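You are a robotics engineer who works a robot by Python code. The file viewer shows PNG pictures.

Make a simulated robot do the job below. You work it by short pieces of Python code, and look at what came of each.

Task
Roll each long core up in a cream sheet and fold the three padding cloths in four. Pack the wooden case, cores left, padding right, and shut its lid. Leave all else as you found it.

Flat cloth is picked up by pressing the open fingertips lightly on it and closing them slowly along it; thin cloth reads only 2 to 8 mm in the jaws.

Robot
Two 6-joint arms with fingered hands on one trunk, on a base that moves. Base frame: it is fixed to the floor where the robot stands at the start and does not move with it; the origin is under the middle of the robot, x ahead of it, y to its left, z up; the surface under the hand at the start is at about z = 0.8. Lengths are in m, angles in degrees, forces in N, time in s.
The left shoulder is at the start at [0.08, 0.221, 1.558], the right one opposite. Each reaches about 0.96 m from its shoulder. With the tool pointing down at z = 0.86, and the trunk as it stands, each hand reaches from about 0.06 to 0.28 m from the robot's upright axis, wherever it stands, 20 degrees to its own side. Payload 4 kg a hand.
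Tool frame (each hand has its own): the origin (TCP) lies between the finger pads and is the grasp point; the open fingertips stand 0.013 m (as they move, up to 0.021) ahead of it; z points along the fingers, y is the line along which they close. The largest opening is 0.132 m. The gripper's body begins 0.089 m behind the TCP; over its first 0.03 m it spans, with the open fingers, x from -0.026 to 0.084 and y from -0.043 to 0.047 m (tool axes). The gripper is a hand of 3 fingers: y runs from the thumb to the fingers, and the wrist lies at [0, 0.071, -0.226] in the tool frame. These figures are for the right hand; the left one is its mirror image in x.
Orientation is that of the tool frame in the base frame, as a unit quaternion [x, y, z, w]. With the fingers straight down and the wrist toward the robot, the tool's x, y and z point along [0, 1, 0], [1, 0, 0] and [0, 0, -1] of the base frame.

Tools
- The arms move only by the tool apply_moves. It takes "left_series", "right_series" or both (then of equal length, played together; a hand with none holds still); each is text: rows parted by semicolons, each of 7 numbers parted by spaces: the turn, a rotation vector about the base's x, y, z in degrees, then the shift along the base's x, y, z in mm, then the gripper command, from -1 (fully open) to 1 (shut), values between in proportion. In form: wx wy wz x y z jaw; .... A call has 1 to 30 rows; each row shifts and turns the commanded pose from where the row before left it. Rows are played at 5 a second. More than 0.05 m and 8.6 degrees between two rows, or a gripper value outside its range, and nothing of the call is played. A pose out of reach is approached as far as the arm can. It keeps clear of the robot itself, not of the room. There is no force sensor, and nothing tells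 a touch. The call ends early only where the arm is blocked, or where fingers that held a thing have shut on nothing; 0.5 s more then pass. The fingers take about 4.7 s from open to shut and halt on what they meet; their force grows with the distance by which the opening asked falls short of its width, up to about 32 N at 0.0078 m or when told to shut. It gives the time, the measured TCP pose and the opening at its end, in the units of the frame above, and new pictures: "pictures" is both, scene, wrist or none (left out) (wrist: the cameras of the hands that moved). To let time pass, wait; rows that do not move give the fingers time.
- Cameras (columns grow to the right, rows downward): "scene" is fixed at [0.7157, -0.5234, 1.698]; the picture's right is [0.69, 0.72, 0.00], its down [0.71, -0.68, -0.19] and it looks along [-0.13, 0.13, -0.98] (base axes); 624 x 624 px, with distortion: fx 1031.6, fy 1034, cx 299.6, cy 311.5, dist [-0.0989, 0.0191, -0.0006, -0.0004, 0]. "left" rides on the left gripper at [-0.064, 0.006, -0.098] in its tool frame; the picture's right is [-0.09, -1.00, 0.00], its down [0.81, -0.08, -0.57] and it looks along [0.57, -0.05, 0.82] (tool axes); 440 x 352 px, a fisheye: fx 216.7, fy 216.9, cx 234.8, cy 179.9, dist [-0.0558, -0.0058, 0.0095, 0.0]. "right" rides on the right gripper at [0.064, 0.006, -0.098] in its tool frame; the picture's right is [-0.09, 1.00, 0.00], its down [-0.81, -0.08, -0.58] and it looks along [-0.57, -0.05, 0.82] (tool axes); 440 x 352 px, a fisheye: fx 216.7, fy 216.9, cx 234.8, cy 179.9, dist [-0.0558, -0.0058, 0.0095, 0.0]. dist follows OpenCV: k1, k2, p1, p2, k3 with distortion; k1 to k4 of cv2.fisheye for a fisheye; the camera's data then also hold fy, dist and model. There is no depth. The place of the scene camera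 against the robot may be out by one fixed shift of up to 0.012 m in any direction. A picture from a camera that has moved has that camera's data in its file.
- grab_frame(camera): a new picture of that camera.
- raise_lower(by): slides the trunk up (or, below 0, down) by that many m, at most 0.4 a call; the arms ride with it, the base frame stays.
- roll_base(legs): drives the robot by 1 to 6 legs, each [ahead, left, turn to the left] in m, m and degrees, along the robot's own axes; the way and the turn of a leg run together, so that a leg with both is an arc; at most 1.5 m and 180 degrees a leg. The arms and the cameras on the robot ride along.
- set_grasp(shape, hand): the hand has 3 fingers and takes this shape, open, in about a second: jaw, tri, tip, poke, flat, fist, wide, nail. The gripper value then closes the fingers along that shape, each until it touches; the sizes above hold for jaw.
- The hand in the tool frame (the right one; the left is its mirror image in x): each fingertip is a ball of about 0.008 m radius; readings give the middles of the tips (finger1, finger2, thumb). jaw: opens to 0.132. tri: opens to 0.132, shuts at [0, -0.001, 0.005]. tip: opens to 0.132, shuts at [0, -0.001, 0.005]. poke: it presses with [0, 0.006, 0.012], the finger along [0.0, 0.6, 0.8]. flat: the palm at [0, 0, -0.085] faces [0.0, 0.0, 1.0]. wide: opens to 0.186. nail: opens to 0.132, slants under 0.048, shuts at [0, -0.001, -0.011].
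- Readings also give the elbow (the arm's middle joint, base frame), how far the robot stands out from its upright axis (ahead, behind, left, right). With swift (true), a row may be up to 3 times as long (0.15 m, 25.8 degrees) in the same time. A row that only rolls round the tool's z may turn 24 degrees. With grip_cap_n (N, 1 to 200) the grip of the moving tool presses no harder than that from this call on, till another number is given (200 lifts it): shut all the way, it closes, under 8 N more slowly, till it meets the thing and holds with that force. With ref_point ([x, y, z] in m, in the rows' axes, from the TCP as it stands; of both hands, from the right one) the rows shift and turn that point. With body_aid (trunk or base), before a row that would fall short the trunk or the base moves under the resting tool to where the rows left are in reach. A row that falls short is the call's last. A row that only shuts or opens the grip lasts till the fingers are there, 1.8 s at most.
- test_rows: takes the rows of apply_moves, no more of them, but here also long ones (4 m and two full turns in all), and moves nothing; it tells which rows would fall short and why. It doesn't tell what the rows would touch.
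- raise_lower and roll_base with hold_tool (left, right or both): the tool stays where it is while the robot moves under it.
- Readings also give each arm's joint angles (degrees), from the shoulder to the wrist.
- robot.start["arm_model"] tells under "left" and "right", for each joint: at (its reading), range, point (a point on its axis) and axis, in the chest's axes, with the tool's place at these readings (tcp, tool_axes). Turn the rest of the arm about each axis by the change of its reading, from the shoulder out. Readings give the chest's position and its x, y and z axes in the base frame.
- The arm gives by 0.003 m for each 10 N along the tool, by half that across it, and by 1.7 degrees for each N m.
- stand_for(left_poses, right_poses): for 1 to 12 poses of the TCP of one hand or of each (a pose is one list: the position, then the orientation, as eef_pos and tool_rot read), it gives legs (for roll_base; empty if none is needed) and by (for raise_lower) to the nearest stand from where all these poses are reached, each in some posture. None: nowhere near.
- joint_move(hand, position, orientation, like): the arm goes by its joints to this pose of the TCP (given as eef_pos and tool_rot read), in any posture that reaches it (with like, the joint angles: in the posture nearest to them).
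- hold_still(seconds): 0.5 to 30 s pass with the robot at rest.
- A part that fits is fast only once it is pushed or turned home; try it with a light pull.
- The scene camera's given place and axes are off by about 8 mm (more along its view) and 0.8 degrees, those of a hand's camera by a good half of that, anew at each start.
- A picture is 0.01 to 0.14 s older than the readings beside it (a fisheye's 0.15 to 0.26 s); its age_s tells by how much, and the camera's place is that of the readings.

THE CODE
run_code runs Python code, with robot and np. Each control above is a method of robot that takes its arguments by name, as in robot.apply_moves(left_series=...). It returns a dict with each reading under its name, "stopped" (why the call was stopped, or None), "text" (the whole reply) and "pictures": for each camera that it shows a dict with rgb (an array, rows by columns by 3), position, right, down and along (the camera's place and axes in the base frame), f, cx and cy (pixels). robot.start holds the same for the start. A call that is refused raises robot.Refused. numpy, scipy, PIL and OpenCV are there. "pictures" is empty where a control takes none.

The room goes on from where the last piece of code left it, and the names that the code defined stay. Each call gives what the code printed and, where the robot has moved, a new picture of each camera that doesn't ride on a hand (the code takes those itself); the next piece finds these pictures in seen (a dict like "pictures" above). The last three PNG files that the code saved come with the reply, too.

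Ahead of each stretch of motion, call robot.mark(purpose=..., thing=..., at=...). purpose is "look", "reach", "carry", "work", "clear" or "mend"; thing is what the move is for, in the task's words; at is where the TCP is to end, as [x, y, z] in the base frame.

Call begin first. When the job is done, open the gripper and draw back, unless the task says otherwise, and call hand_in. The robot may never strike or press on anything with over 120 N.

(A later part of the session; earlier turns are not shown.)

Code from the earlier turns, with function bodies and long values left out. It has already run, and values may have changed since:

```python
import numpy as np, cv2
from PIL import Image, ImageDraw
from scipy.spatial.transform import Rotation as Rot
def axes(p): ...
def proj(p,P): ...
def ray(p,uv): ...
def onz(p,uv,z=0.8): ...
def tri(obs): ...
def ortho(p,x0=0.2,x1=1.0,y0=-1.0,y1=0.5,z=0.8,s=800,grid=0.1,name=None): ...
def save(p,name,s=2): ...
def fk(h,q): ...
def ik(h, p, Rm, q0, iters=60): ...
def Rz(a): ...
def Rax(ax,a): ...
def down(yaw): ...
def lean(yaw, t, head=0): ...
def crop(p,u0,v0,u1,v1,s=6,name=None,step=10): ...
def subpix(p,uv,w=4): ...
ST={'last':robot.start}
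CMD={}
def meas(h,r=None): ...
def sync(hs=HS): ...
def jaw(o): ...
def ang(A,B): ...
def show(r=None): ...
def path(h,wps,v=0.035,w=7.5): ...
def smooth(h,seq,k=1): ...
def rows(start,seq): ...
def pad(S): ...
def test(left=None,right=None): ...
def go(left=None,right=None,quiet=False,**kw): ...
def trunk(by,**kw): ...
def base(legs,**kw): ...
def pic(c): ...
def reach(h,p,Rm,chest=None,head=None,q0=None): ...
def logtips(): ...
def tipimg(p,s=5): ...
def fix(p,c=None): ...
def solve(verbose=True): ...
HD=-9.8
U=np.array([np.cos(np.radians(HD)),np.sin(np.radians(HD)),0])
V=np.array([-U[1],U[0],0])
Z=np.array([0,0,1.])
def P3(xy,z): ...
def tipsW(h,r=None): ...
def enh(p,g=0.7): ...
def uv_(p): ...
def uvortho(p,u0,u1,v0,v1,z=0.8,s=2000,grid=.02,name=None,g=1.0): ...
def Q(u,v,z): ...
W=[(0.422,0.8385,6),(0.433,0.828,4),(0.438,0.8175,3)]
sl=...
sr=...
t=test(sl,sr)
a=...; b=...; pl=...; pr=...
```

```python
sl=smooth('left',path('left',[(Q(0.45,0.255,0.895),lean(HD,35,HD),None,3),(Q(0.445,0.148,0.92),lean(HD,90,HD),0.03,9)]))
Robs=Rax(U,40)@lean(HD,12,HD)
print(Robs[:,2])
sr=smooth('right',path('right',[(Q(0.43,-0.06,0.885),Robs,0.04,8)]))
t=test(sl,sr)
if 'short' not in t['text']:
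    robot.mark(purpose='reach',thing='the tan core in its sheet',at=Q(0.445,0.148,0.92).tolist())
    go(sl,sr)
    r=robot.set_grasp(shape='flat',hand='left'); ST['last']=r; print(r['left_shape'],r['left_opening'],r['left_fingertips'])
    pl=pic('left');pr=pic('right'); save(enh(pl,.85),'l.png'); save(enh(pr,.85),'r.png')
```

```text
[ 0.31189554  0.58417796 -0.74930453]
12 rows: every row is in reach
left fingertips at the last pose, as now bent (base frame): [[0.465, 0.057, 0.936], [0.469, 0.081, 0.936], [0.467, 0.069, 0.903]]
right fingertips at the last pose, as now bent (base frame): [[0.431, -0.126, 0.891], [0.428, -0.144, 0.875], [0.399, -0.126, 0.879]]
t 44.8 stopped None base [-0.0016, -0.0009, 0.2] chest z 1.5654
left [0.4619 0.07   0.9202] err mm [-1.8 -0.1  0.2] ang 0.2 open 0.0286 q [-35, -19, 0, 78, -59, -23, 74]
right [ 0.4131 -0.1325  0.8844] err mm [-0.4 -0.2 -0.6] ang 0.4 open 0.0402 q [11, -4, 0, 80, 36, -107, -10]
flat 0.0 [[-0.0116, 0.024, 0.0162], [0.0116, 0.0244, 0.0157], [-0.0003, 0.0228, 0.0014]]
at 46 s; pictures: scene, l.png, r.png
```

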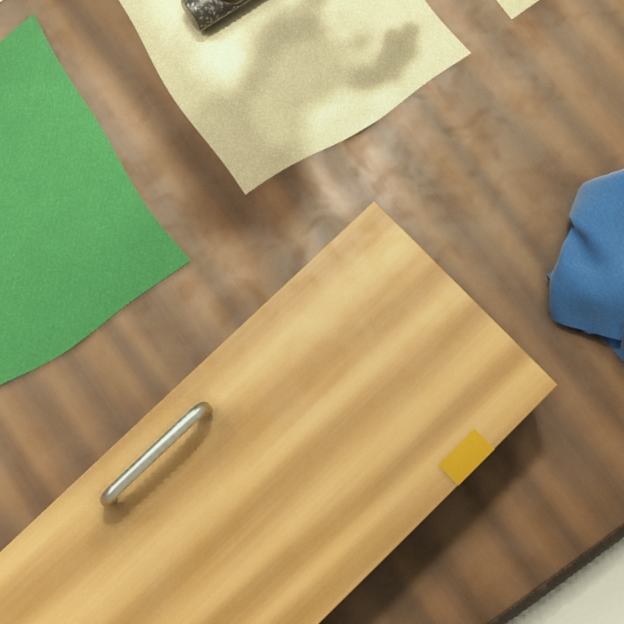

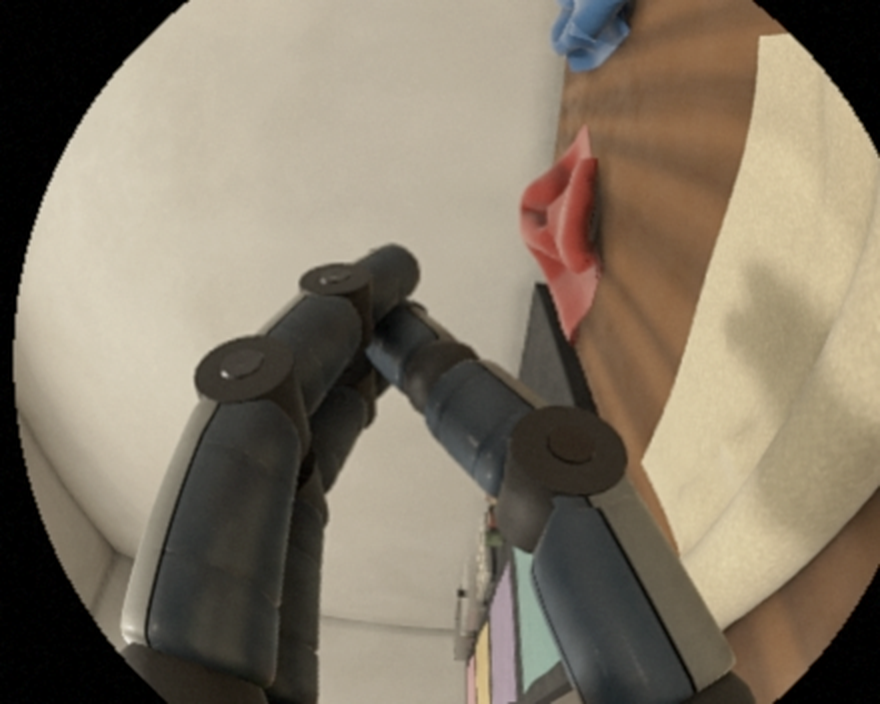

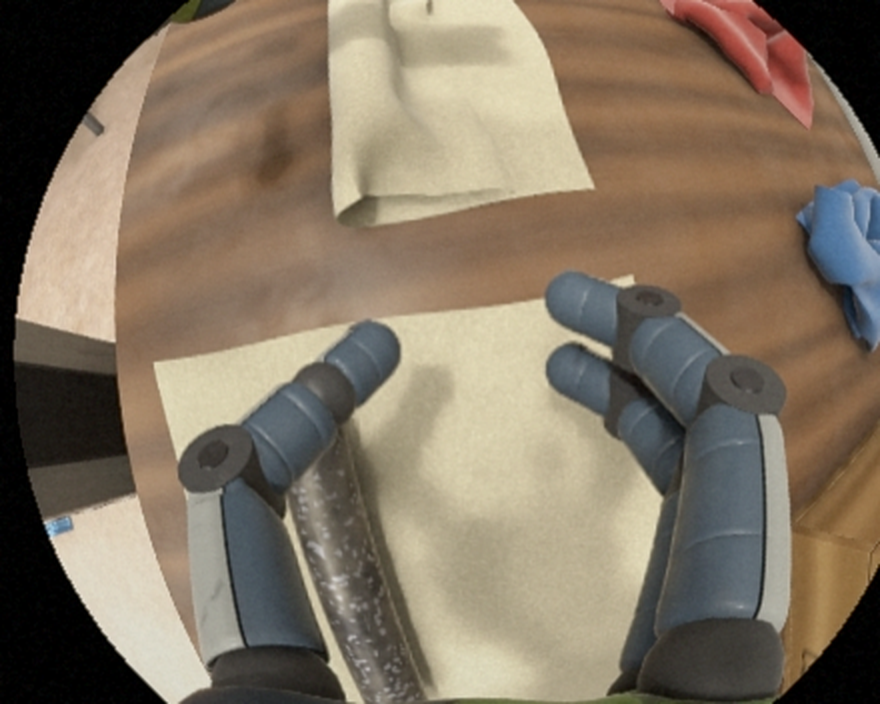

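```python
CMD['left'][2]=0.132
Rrail=lean(HD,80,HD)@Rot.from_euler('z',-90,degrees=True).as_matrix()
print(Rrail.T.round(2))
sl=smooth('left',path('left',[(Q(0.446,0.125,0.905),Rrail,None,12),(Q(0.446,0.115,0.868),None,None,3)]))
t=test(sl)
for u,z in ((0.37,0.858),(0.55,0.845),(0.66,0.848)): print(reach('left',Q(u,0.115,z),Rrail))
```

```text
[[-0.17  0.03 -0.98]
 [ 0.17  0.99  0.  ]
 [ 0.97 -0.17 -0.17]]
15 rows: every row is in reach
left fingertips at the last pose, as now bent (base frame): [[0.48, 0.058, 0.878], [0.476, 0.059, 0.854], [0.463, 0.06, 0.869]]
(array([-32.51504771, -14.66663174,   0.        ,  51.66625966,
       -24.14215115,  47.50713154, 110.92994037]), np.float64(0.00011455726104597999))
(array([-18.7543957 ,  22.27672688,   0.        ,   2.        ,
       145.40656151, -61.33745264, -70.240192  ]), np.float64(0.024045991420313873))
(array([-16.49847971,  25.71136521,   0.        ,  11.55708815,
       138.61189312, -48.27638709, -59.71639065]), np.float64(0.07003300564064176))
at 46 s; pictures: scene
```

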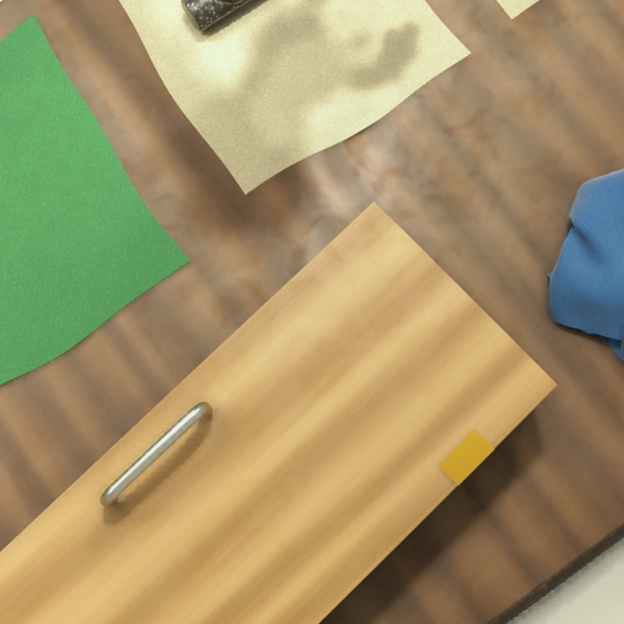

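```python
for cz in (1.52,1.50,1.48,1.46):
    ch=[0.008,-0.003,cz]
    print(cz,[(reach('left',Q(u,0.115,z),Rrail,ch,q0=[-32,-14,0,52,-24,47,110])[0].round().astype(int).tolist(),round(reach('left',Q(u,0.115,z),Rrail,ch,q0=[-32,-14,0,52,-24,47,110])[1],3)) for u,z in ((0.37,0.858),(0.55,0.845),(0.63,0.848))])
    print('   R',reach('right',CMD['right'][0],CMD['right'][1],ch,q0=ST['last']['right_joint angles']))
```

```text
1.52 [([-33, -22, 0, 69, -27, 38, 116], np.float64(0.0)), ([-19, 5, 0, 41, -46, 46, 128], np.float64(0.0)), ([-17, 29, 0, 2, -39, 57, 116], np.float64(0.015))]
   R (array([  11.14666545,   -5.80976863,    0.        ,   88.94309512,
         37.35602457, -113.56433583,   -5.85179466]), np.float64(2.0303504459156297e-05))
1.5 [([-33, -25, 0, 75, -30, 35, 119], np.float64(0.0)), ([-19, 1, 0, 51, -51, 42, 134], np.float64(0.0)), ([-17, 18, 0, 26, -48, 47, 128], np.float64(0.0))]
   R (array([  11.15061651,   -6.42113106,    0.        ,   92.95243671,
         38.32299783, -115.        ,   -3.55771494]), np.float64(0.008336717298564424))
1.48 [([-33, -27, 0, 81, -32, 32, 122], np.float64(0.0)), ([-19, -2, 0, 59, -55, 39, 140], np.float64(0.0)), ([-17, 12, 0, 41, -54, 42, 138], np.float64(0.0))]
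   R (array([  11.20301757,   -6.85172023,    0.        ,   96.80352458,
         39.42288751, -115.        ,   -1.18133688]), np.float64(0.026304754344709528))
1.46 [([-33, -29, 0, 87, -35, 30, 126], np.float64(0.0)), ([-19, -4, 0, 65, -60, 36, 146], np.float64(0.0)), ([-17, 9, 0, 50, -60, 39, 145], np.float64(0.0))]
   R (array([  11.31780167,   -7.10118451,    0.        ,  100.51807816,
         40.67898738, -115.        ,    1.29971753]), np.float64(0.044473458707226084))
at 46 s; pictures: none, as the robot has not moved
```

```python
Robs=Rax(U,42)@lean(HD,30,HD)
sl=path('left',[(Q(0.446,0.115,0.943),Rrail,None,12)])
sr=path('right',[(Q(0.45,-0.05,0.965),Robs,None,12)])
t=test(sl,sr)
if 'short' not in t['text']:
    go(sl,sr)
    trunk(-0.075)
    pl=pic('left');pr=pic('right'); save(enh(pl,.85),'l.png'); save(enh(pr,.85),'r.png'); print(tipsW('left'))
```

```text
12 rows: every row is in reach
left fingertips at the last pose, as now bent (base frame): [[0.479, 0.058, 0.952], [0.475, 0.059, 0.929], [0.462, 0.06, 0.943]]
right fingertips at the last pose, as now bent (base frame): [[0.462, -0.129, 0.98], [0.459, -0.147, 0.964], [0.414, -0.111, 0.951]]
t 48.9 stopped None base [-0.0016, -0.0009, 0.2] chest z 1.5654
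left [0.4574 0.0375 0.943 ] err mm [-1.7  0.1  0. ] ang 0.2 open 0.0 q [-24, -19, 0, 76, 129, -35, -42]
right [ 0.4351 -0.127   0.9648] err mm [ 0.2 -1.1 -0.2] ang 0.2 open 0.0402 q [10, -15, 0, 102, 42, -98, -2]
t 50.5 stopped None base [-0.0016, -0.0009, 0.2] chest z 1.4908
left [0.4574 0.038  0.8688] err mm [0. 0. 0.] ang 0.0 open 0.0 q [-24, -19, 0, 76, 129, -35, -42]
right [ 0.4346 -0.1269  0.8899] err mm [0. 0. 0.] ang 0.0 open 0.0402 q [10, -15, 0, 102, 42, -98, -2]
[[0.47799996 0.05544691 0.87850707]
 [0.47467071 0.05631497 0.8545387 ]
 [0.45908034 0.05537023 0.86970637]]
at 50 s; pictures: scene, l.png, r.png
```

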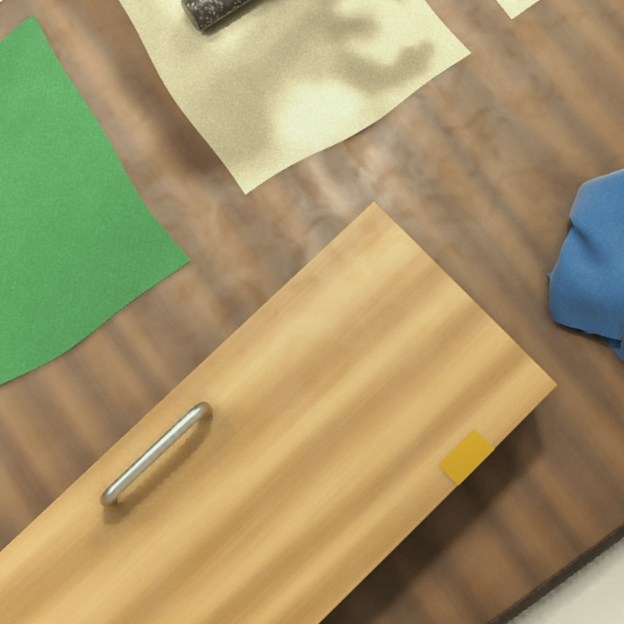

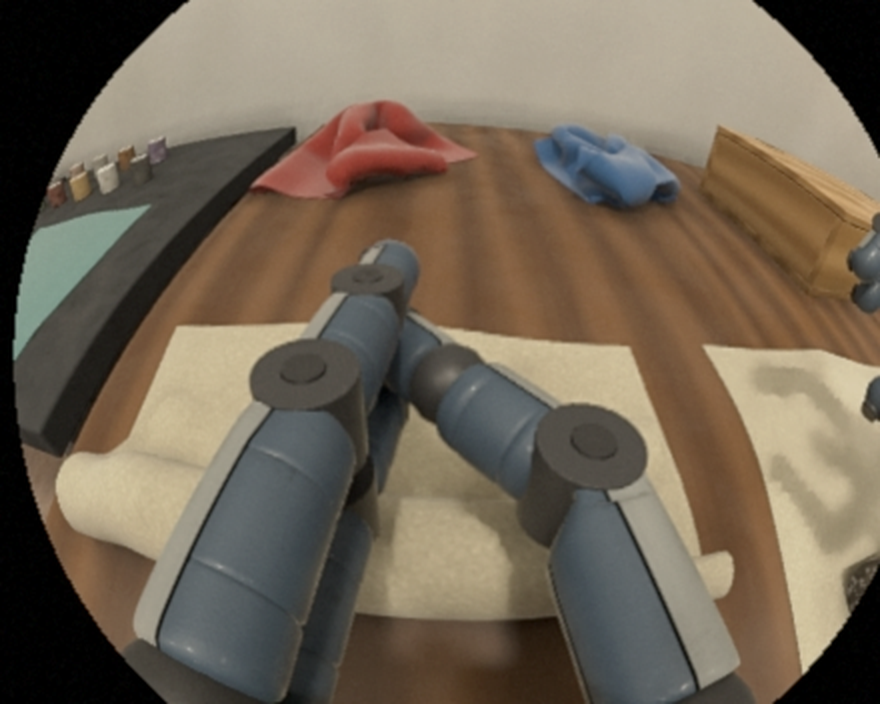

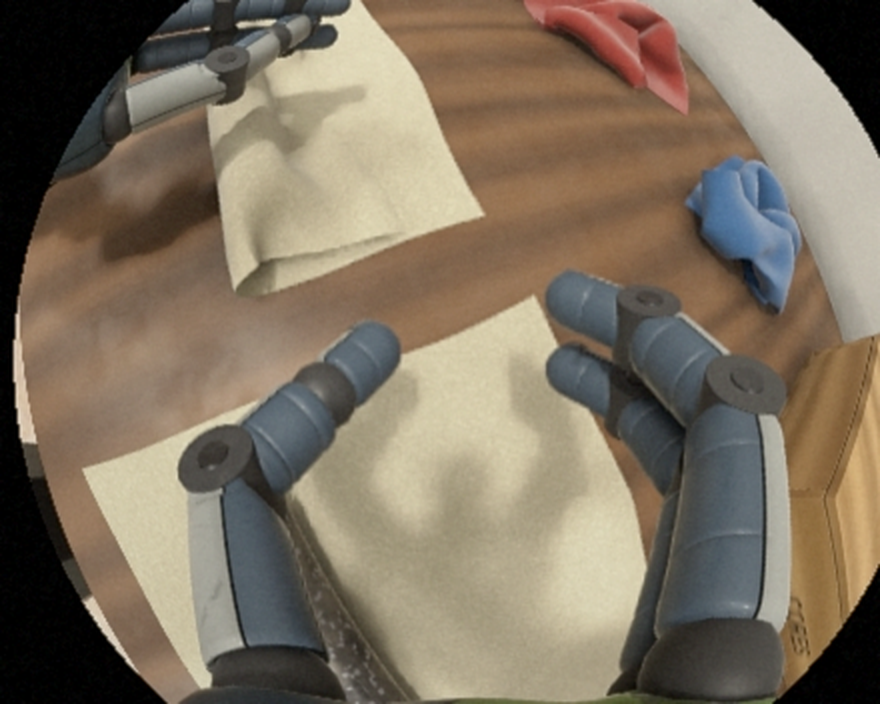

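```python
print(ST['last']['left_fingertips'])
c=CMD['left'][0].copy()
test(path('left',[(P3(c,0.852),None,None,1),(P3(c-0.08*U,0.858),None,None,2),(P3(c+0.2*U,0.845),None,None,8)]))
go(path('left',[(Q(0.447,0.117,0.856),None,None,2),(Q(0.447,0.117,0.852),None,None,2)]))
print(tipsW('left').round(4))
pl=pic('left');pr=pic('right'); save(enh(pl,.85),'l.png'); crop(pr,20,0,260,170,4,'r.png',20)
```

```text
[[-0.0125, 0.0208, 0.0153], [0.0117, 0.021, 0.0161], [-0.0006, 0.0174, -0.0015]]
11 rows: every row is in reach
left fingertips at the last pose, as now bent (base frame): [[0.676, 0.021, 0.854], [0.672, 0.022, 0.83], [0.657, 0.02, 0.845]]
t 51.6 stopped None base [-0.0016, -0.0009, 0.2] chest z 1.4907
left [0.4606 0.0392 0.8523] err mm [ 0.2 -0.   0.3] ang 0.1 open 0.0 q [-23, -17, 0, 71, 131, -38, -46]
right [ 0.4347 -0.1269  0.8896] err mm [ 0.1  0.  -0.3] ang 0.0 open 0.0402 q [10, -15, 0, 102, 42, -98, -2]
[[0.4812 0.0567 0.862 ]
 [0.4779 0.0575 0.8381]
 [0.4635 0.0563 0.8523]]
at 52 s; pictures: scene, l.png, r.png
```

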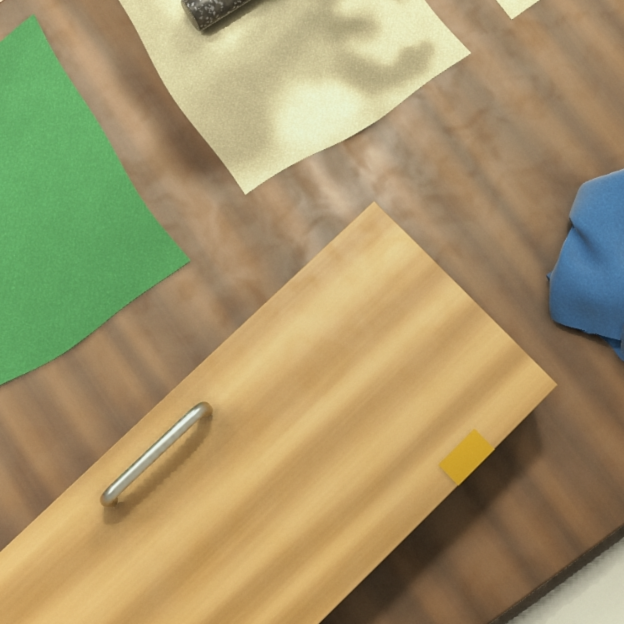

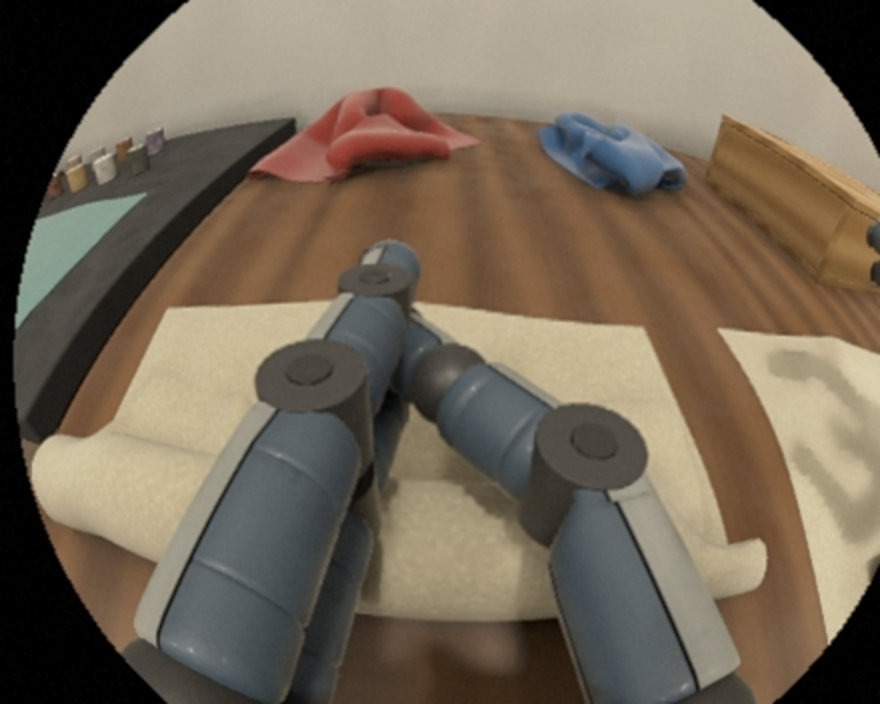

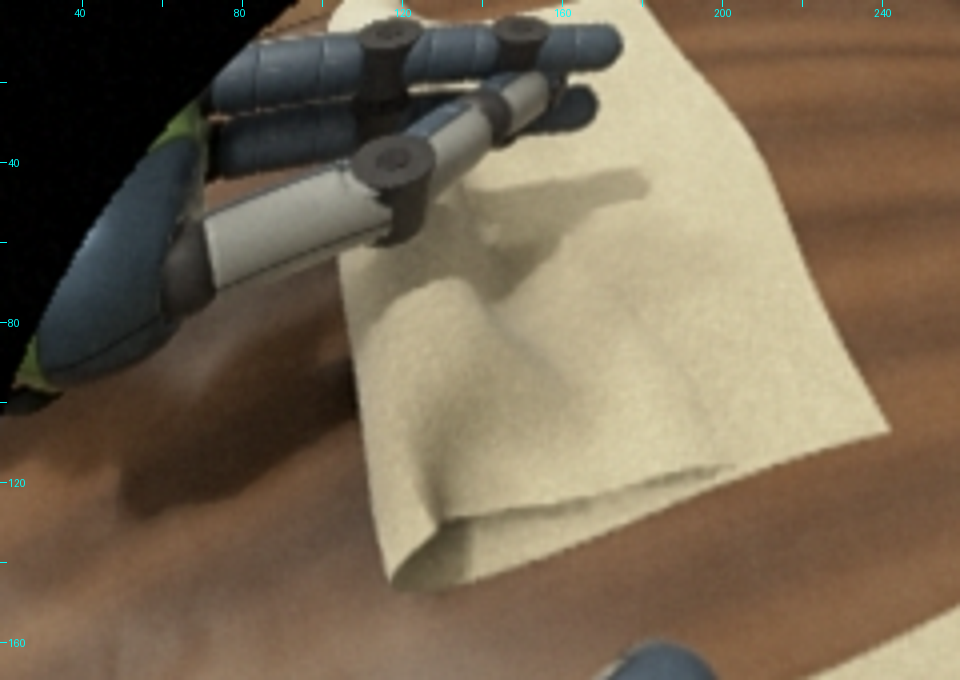

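```python
go(path('left',[(Q(0.447,0.117,0.8495),None,None,2)])); print(ST['last']['left_fingertips'])
pl=pic('left');pr=pic('right'); save(enh(pl,.85),'l.png'); crop(pr,20,0,260,170,4,'r.png',20)
```

```text
t 52.6 stopped None base [-0.0016, -0.0009, 0.2] chest z 1.4907
left [0.4605 0.0393 0.8492] err mm [ 0.1  0.1 -0.3] ang 0.1 open 0.0 q [-23, -16, 0, 70, 132, -38, -46]
right [ 0.4348 -0.1269  0.8895] err mm [ 0.2  0.  -0.4] ang 0.0 open 0.0402 q [10, -15, 0, 102, 42, -98, -2]
[[-0.0118, 0.0206, 0.016], [0.0121, 0.0201, 0.0159], [0.0001, 0.0173, -0.0001]]
at 53 s; pictures: scene, l.png, r.png
```

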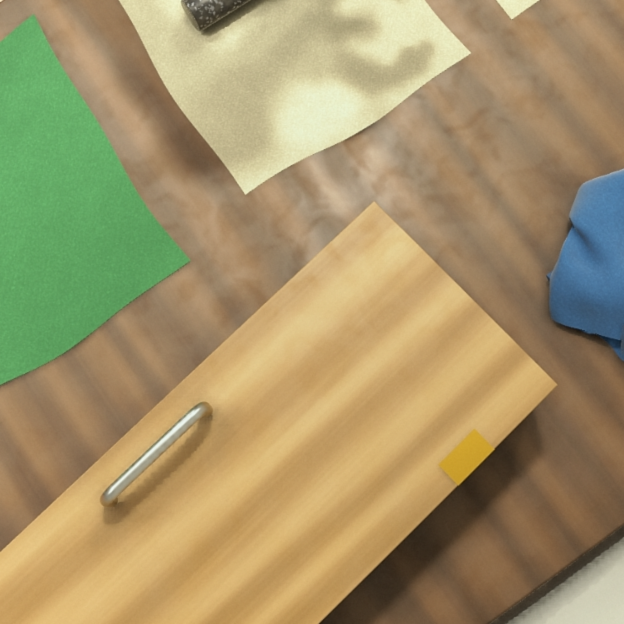

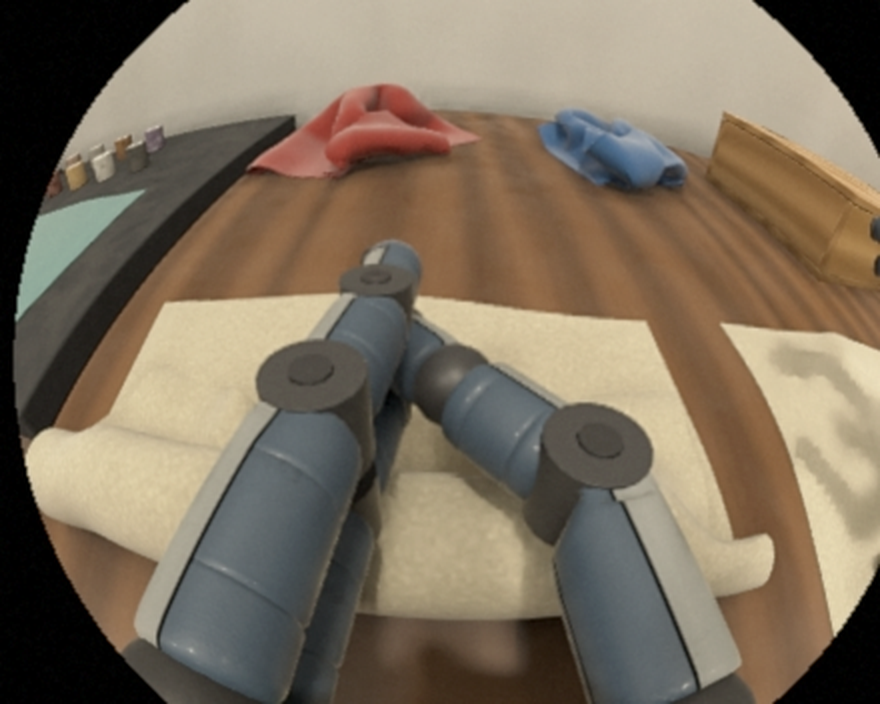

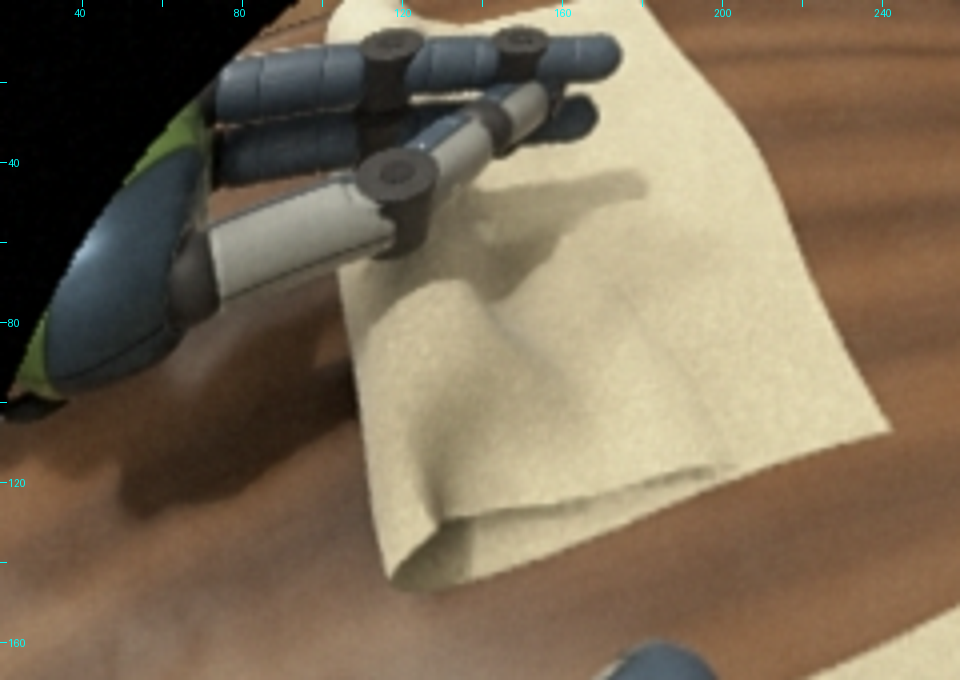

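```python
go(path('left',[(Q(0.447,0.117,0.8472),None,None,2)])); print(ST['last']['left_fingertips'],ST['last']['left_tool_rot'],Rot.from_matrix(Rrail).as_quat())
pl=pic('left');pr=pic('right'); save(enh(pl,.85),'l.png'); crop(pr,20,0,260,170,4,'r.png',20)
```

```text
t 53.7 stopped None base [-0.0016, -0.0009, 0.2] chest z 1.4908
left [0.4608 0.0387 0.8482] err mm [ 0.4 -0.5  1. ] ang 0.0 open 0.0 q [-23, -16, 0, 70, 132, -38, -46]
right [ 0.4346 -0.127   0.8895] err mm [ 0.  -0.1 -0.4] ang 0.0 open 0.0402 q [10, -15, 0, 102, 42, -98, -2]
[[-0.0119, 0.0247, 0.0165], [0.0113, 0.0219, 0.0166], [0.0004, 0.0232, 0.0017]] [0.068, 0.763, -0.055, 0.64] [ 0.06543316  0.76324478 -0.05490494  0.64043841]
at 54 s; pictures: scene, l.png, r.png
```

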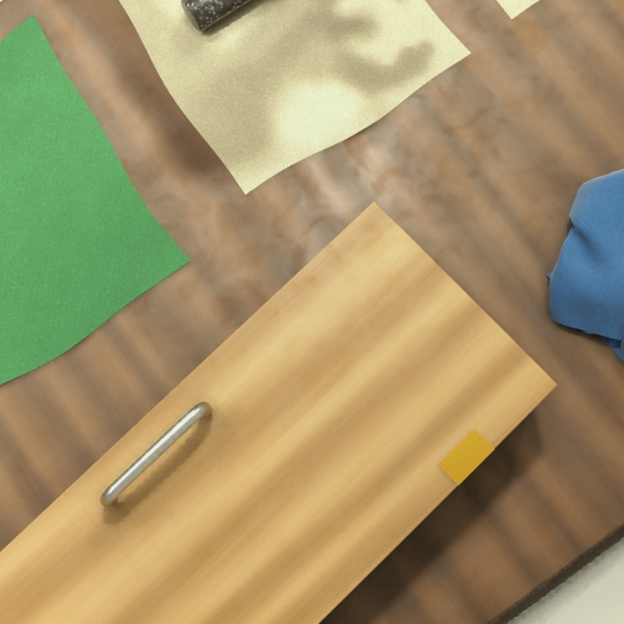

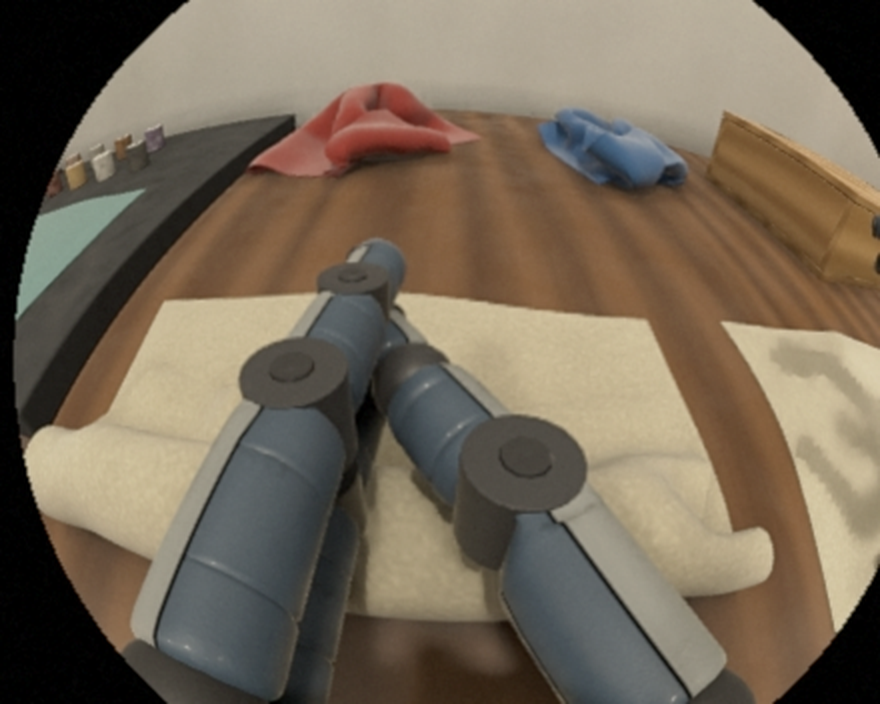

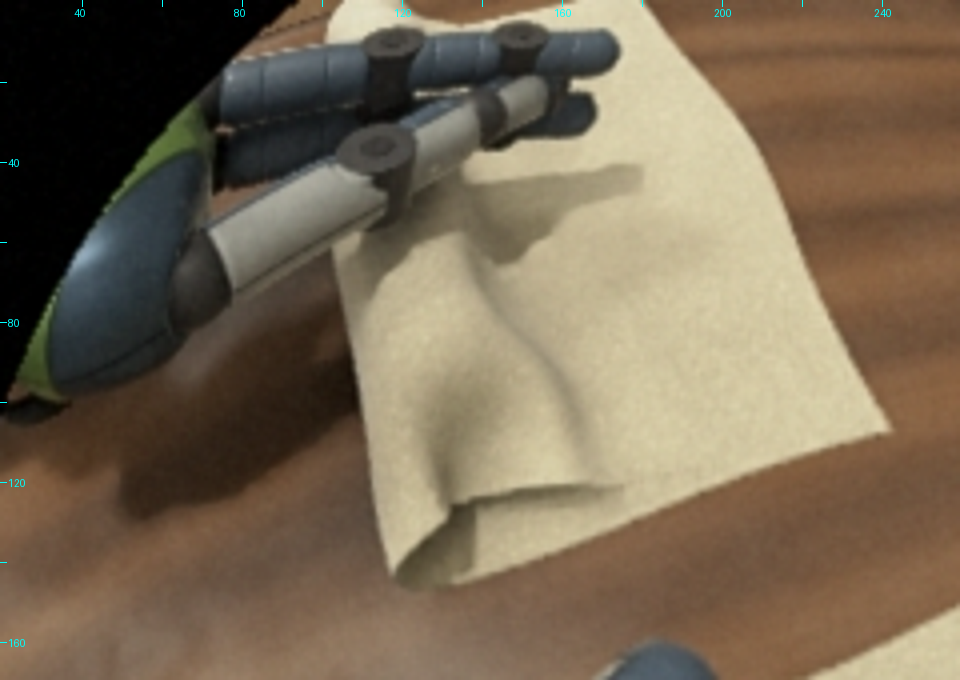

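```python
def clahe(im):
    lab=cv2.cvtColor(np.ascontiguousarray(im),cv2.COLOR_RGB2LAB); lab[...,0]=cv2.createCLAHE(3.0,(4,4)).apply(cv2.GaussianBlur(lab[...,0],(0,0),1.0)); return cv2.cvtColor(lab,cv2.COLOR_LAB2RGB)
def avgpic(c,n=4):
    ps=[robot.grab_frame(camera=c)['pictures'][c] for _ in range(n-1)]; p=pic(c)
    p['rgb']=np.mean([q['rgb'].astype(float) for q in ps+[p]],0).round().astype(np.uint8); return p
pl=avgpic('left');pr=avgpic('right')
a=uvortho(pl,0.34,0.56,-0.02,0.32,z=0.806,s=2500);b=uvortho(pr,0.34,0.56,-0.02,0.32,z=0.806,s=2500)
Image.fromarray(np.vstack([clahe(a),clahe(b)])).save('a.png'); crop(pr,20,0,260,170,4,'r.png',20)
```

```text
at 54 s; pictures: a.png, r.png
```

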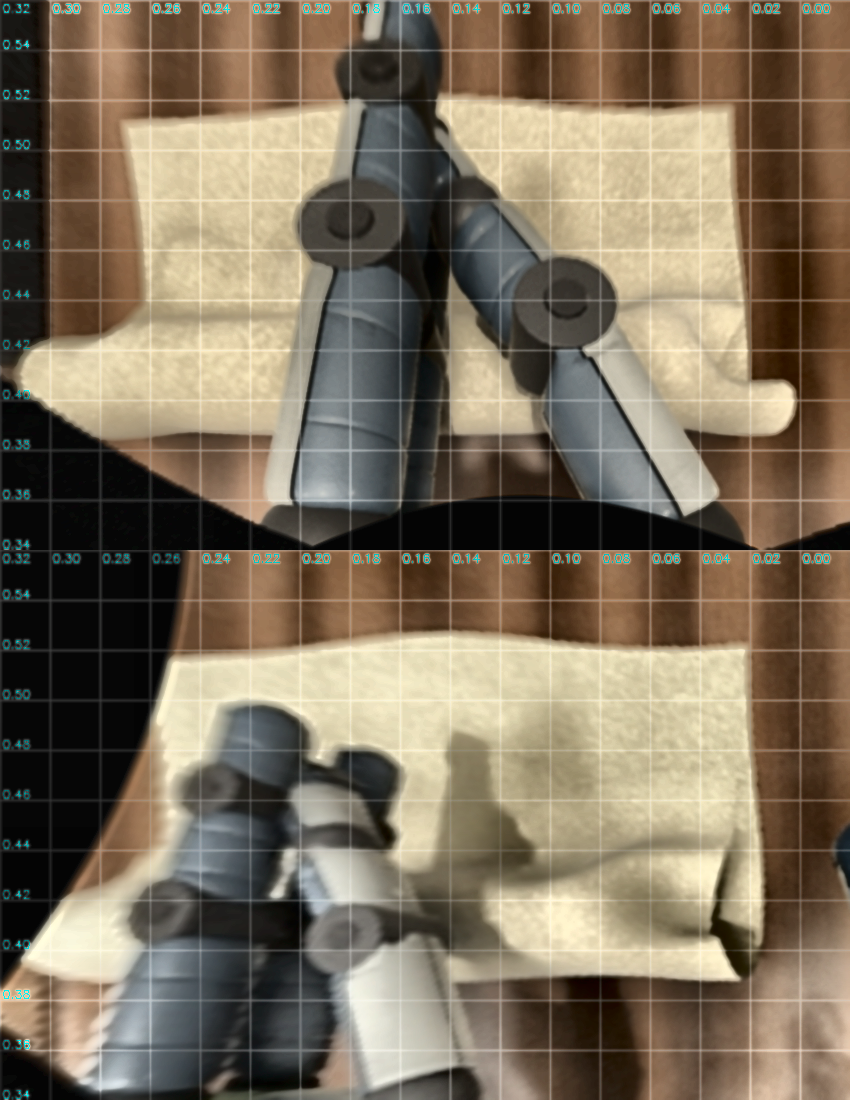

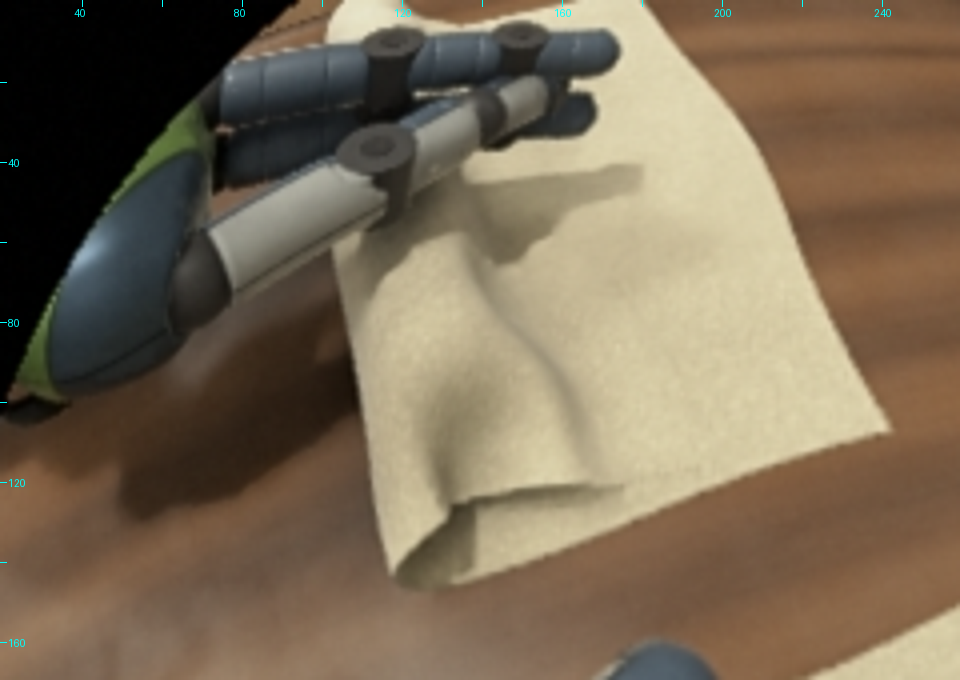

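```python
robot.mark(purpose='work',thing='roll the tan core up in its sheet',at=Q(0.364,0.117,0.8535).tolist())
go(path('left',[(Q(0.364,0.117,0.8535),None,None,8)])); print(ST['last']['left_fingertips'])
pl=avgpic('left');pr=avgpic('right')
a=uvortho(pl,0.30,0.54,-0.02,0.32,z=0.806,s=2300);b=uvortho(pr,0.30,0.54,-0.02,0.32,z=0.806,s=2300)
Image.fromarray(np.vstack([clahe(a),clahe(b)])).save('a.png'); crop(pr,20,0,260,190,4,'r.png',20); save(pl,'l.png')
```

```text
t 55.9 stopped None base [-0.0016, -0.0009, 0.2] chest z 1.4908
left [0.3788 0.0537 0.8538] err mm [0.2 0.4 0.3] ang 0.2 open 0.0 q [-33, -27, 0, 78, 148, -35, -60]
right [ 0.4347 -0.1269  0.8895] err mm [ 0.1  0.  -0.4] ang 0.0 open 0.0402 q [10, -15, 0, 102, 42, -98, -2]
[[-0.0116, 0.022, 0.016], [0.0122, 0.0127, 0.0146], [-0.0003, 0.02, 0.0028]]
at 57 s; pictures: scene, a.png, r.png, l.png
```

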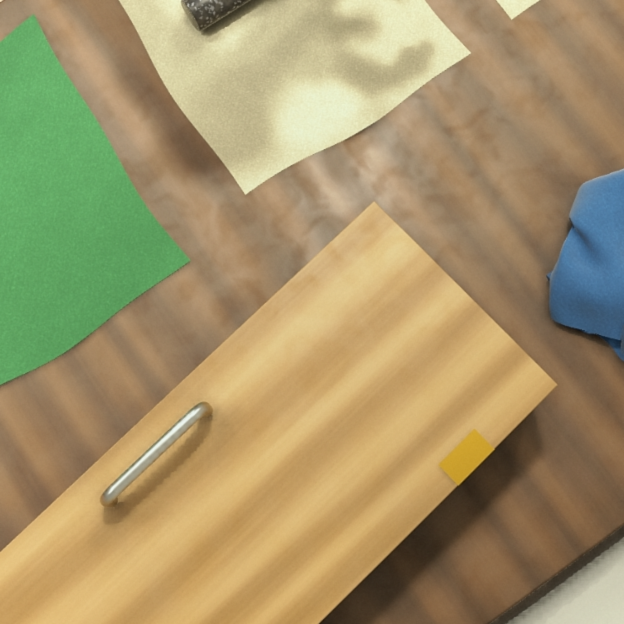

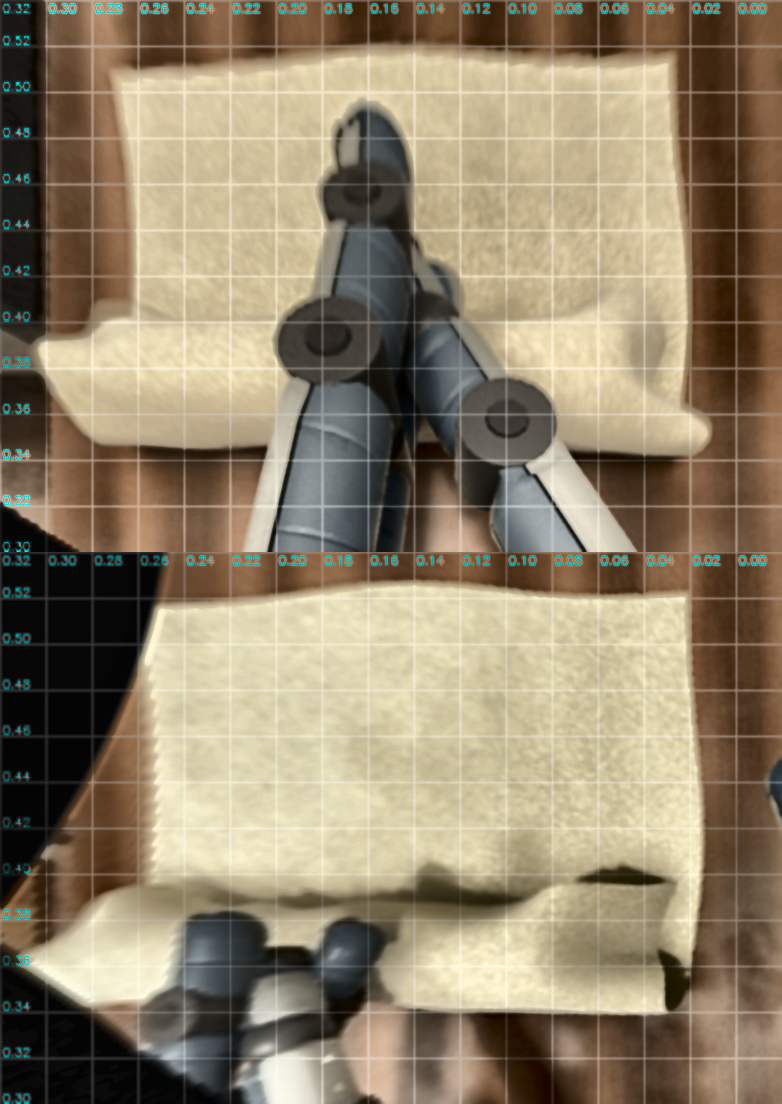

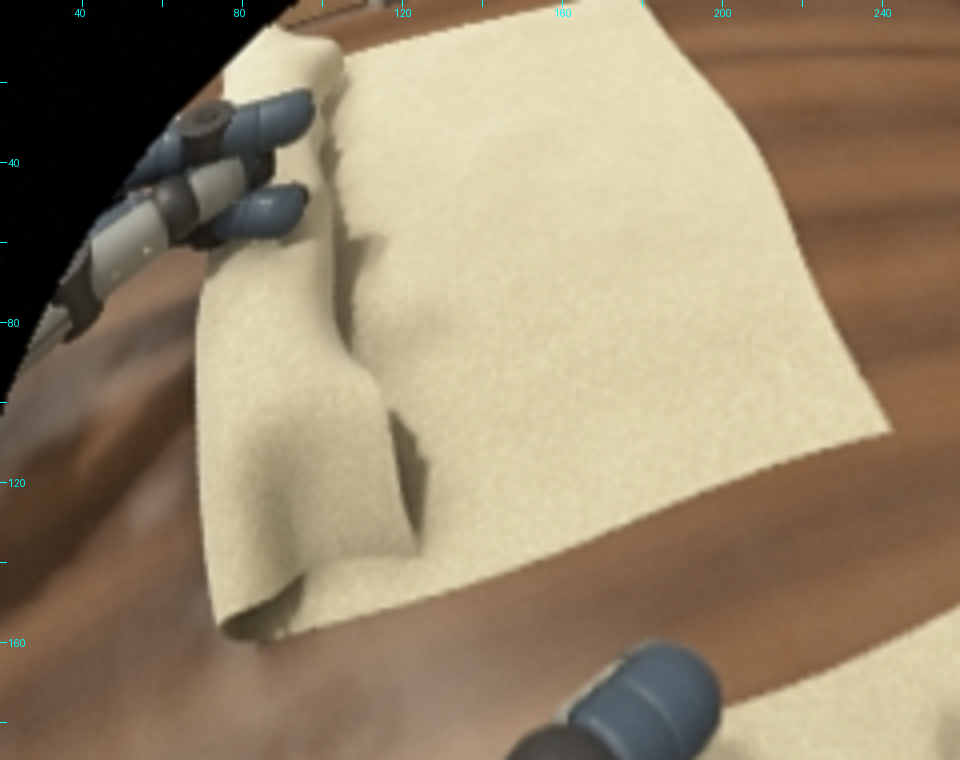

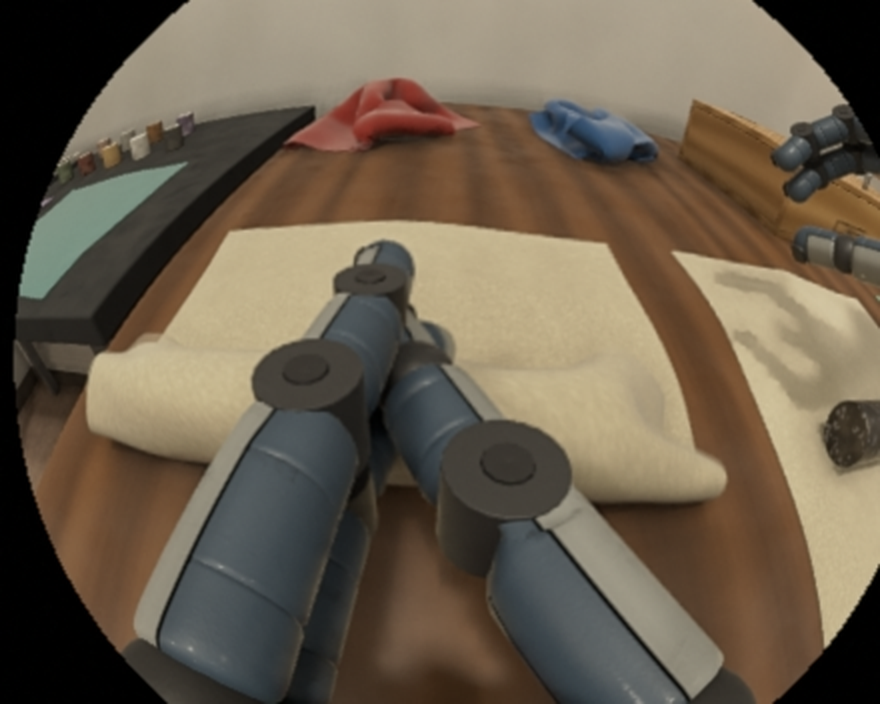

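```python
robot.mark(purpose='work',thing='roll the tan core up in its sheet',at=Q(0.518,0.117,0.8425).tolist())
go(path('left',[(Q(0.447,0.117,0.8473),None,None,7)])); print(ST['last']['left_fingertips'])
pl=avgpic('left');pr=avgpic('right')
a=uvortho(pl,0.33,0.57,-0.02,0.32,z=0.806,s=2300);b=uvortho(pr,0.33,0.57,-0.02,0.32,z=0.806,s=2300)
Image.fromarray(np.vstack([clahe(a),clahe(b)])).save('a.png'); crop(pr,20,0,260,190,4,'r.png',20); save(pl,'l.png')
```

```text
t 59.3 stopped None base [-0.0016, -0.0009, 0.2] chest z 1.4908
left [0.4608 0.0395 0.8481] err mm [0.4 0.3 0.8] ang 0.1 open 0.0 q [-23, -16, 0, 70, 131, -38, -46]
right [ 0.4346 -0.1268  0.8896] err mm [ 0.   0.1 -0.3] ang 0.0 open 0.0402 q [10, -15, 0, 102, 42, -98, -2]
[[-0.0116, 0.022, 0.016], [0.0121, 0.0092, 0.0142], [-0.0003, 0.02, 0.0028]]
at 59 s; pictures: scene, a.png, r.png, l.png
```

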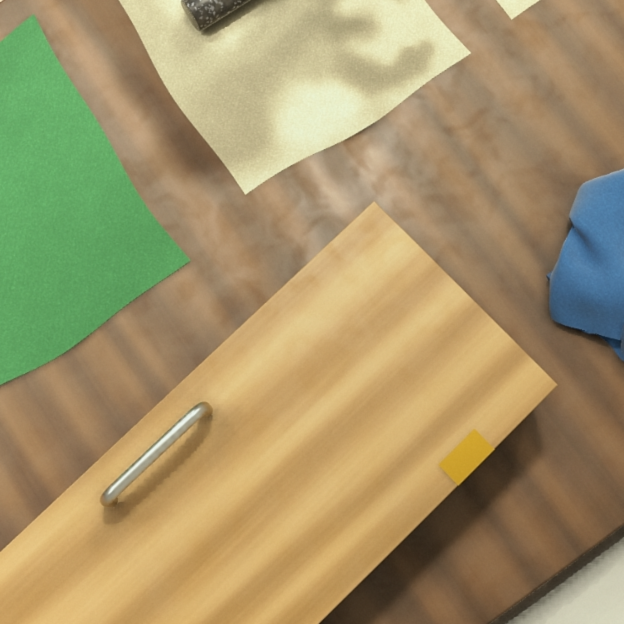

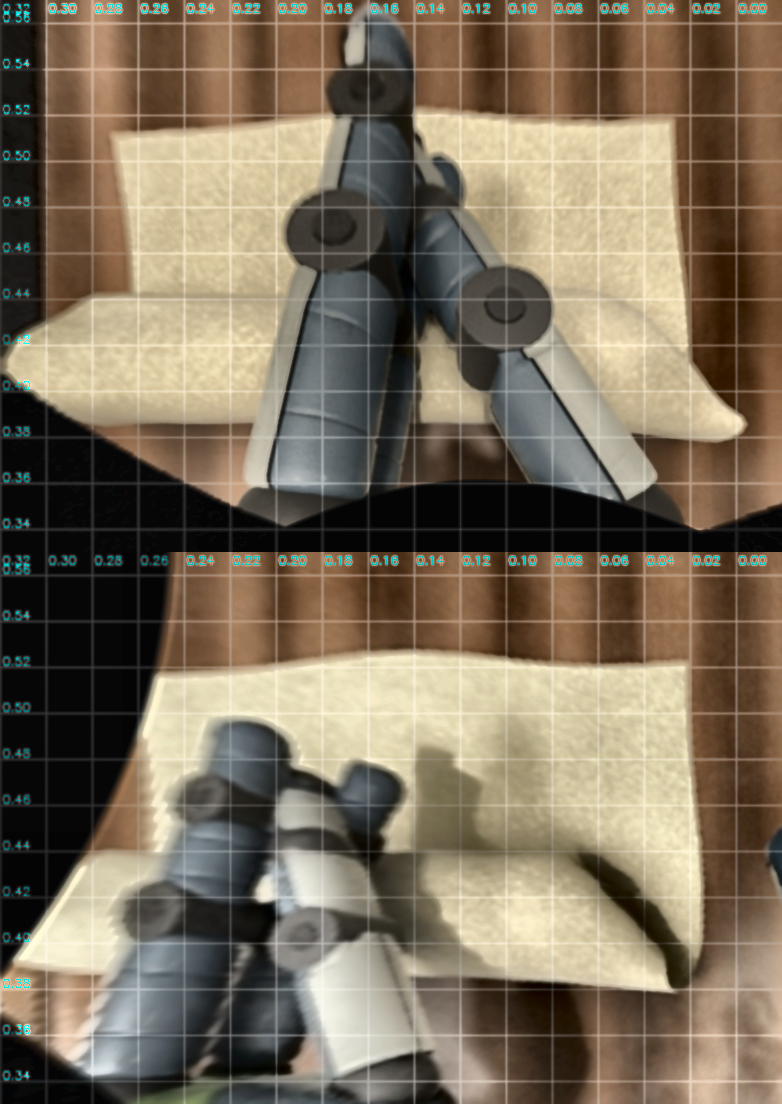

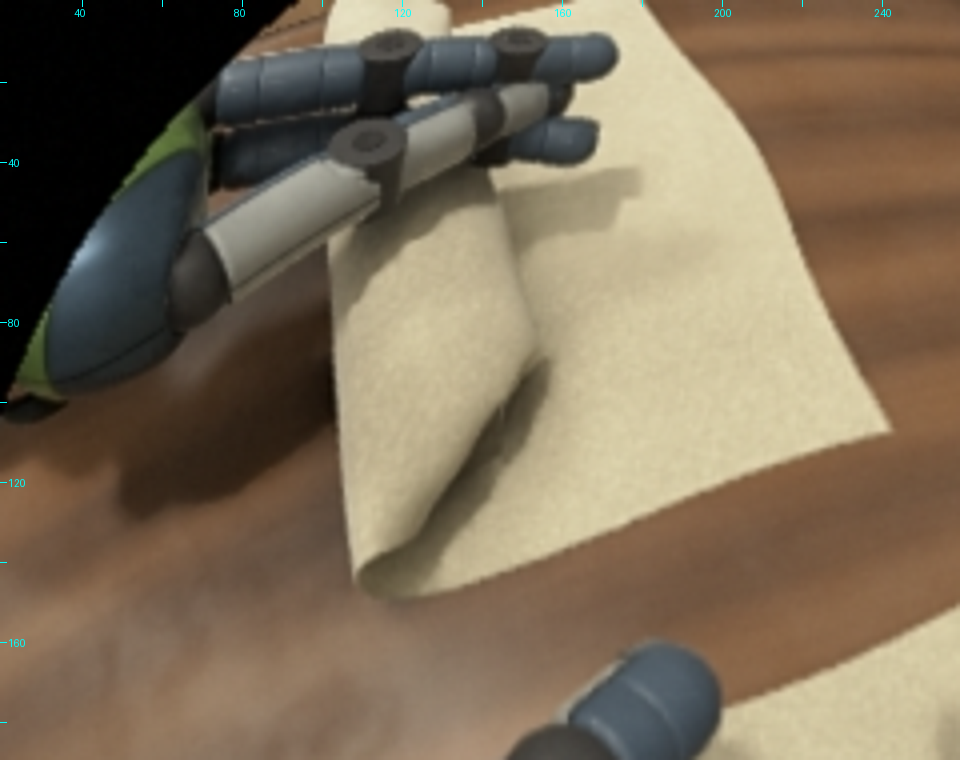

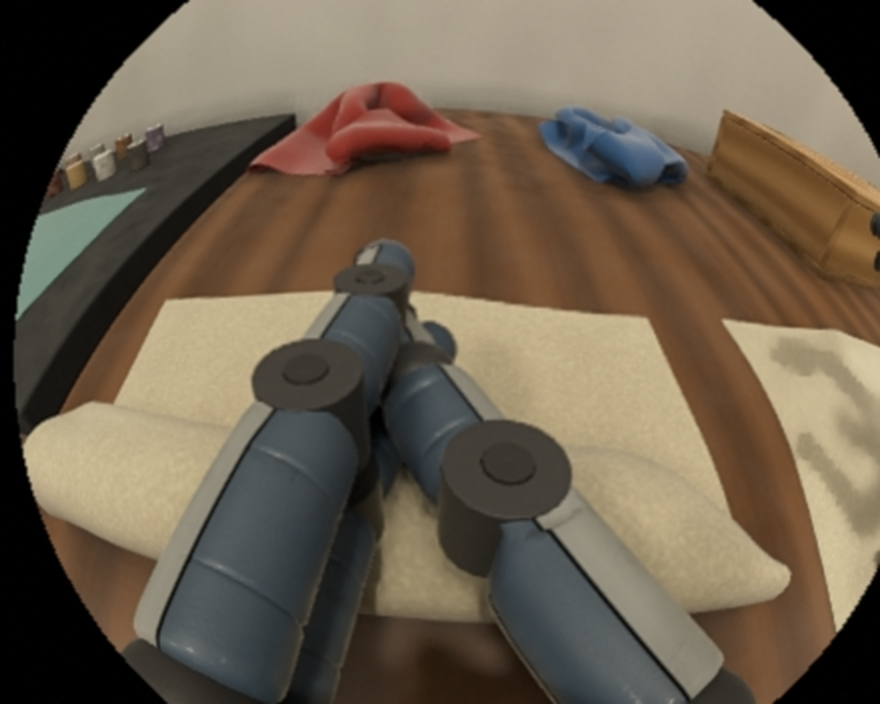

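```python
go(path('left',[(Q(0.519,0.117,0.8428),None,None,6)])); print(ST['last']['left_fingertips'])
pl=avgpic('left');pr=avgpic('right')
a=uvortho(pl,0.36,0.60,-0.02,0.32,z=0.806,s=2300);b=uvortho(pr,0.36,0.60,-0.02,0.32,z=0.806,s=2300)
Image.fromarray(np.vstack([clahe(a),clahe(b)])).save('a.png'); crop(pr,40,0,280,190,4,'r.png',20); save(pl,'l.png')
```

```text
t 61.1 stopped None base [-0.0015, -0.0009, 0.2] chest z 1.4907
left [0.5318 0.0274 0.8424] err mm [ 0.5  0.4 -0.4] ang 0.3 open 0.0 q [-19, -6, 0, 60, 126, -40, -42]
right [ 0.4345 -0.1268  0.8896] err mm [-0.1  0.1 -0.3] ang 0.0 open 0.0402 q [10, -15, 0, 102, 42, -98, -2]
[[-0.0116, 0.022, 0.016], [0.0118, 0.0088, 0.0141], [-0.0003, 0.02, 0.0028]]
at 61 s; pictures: scene, a.png, r.png, l.png
```

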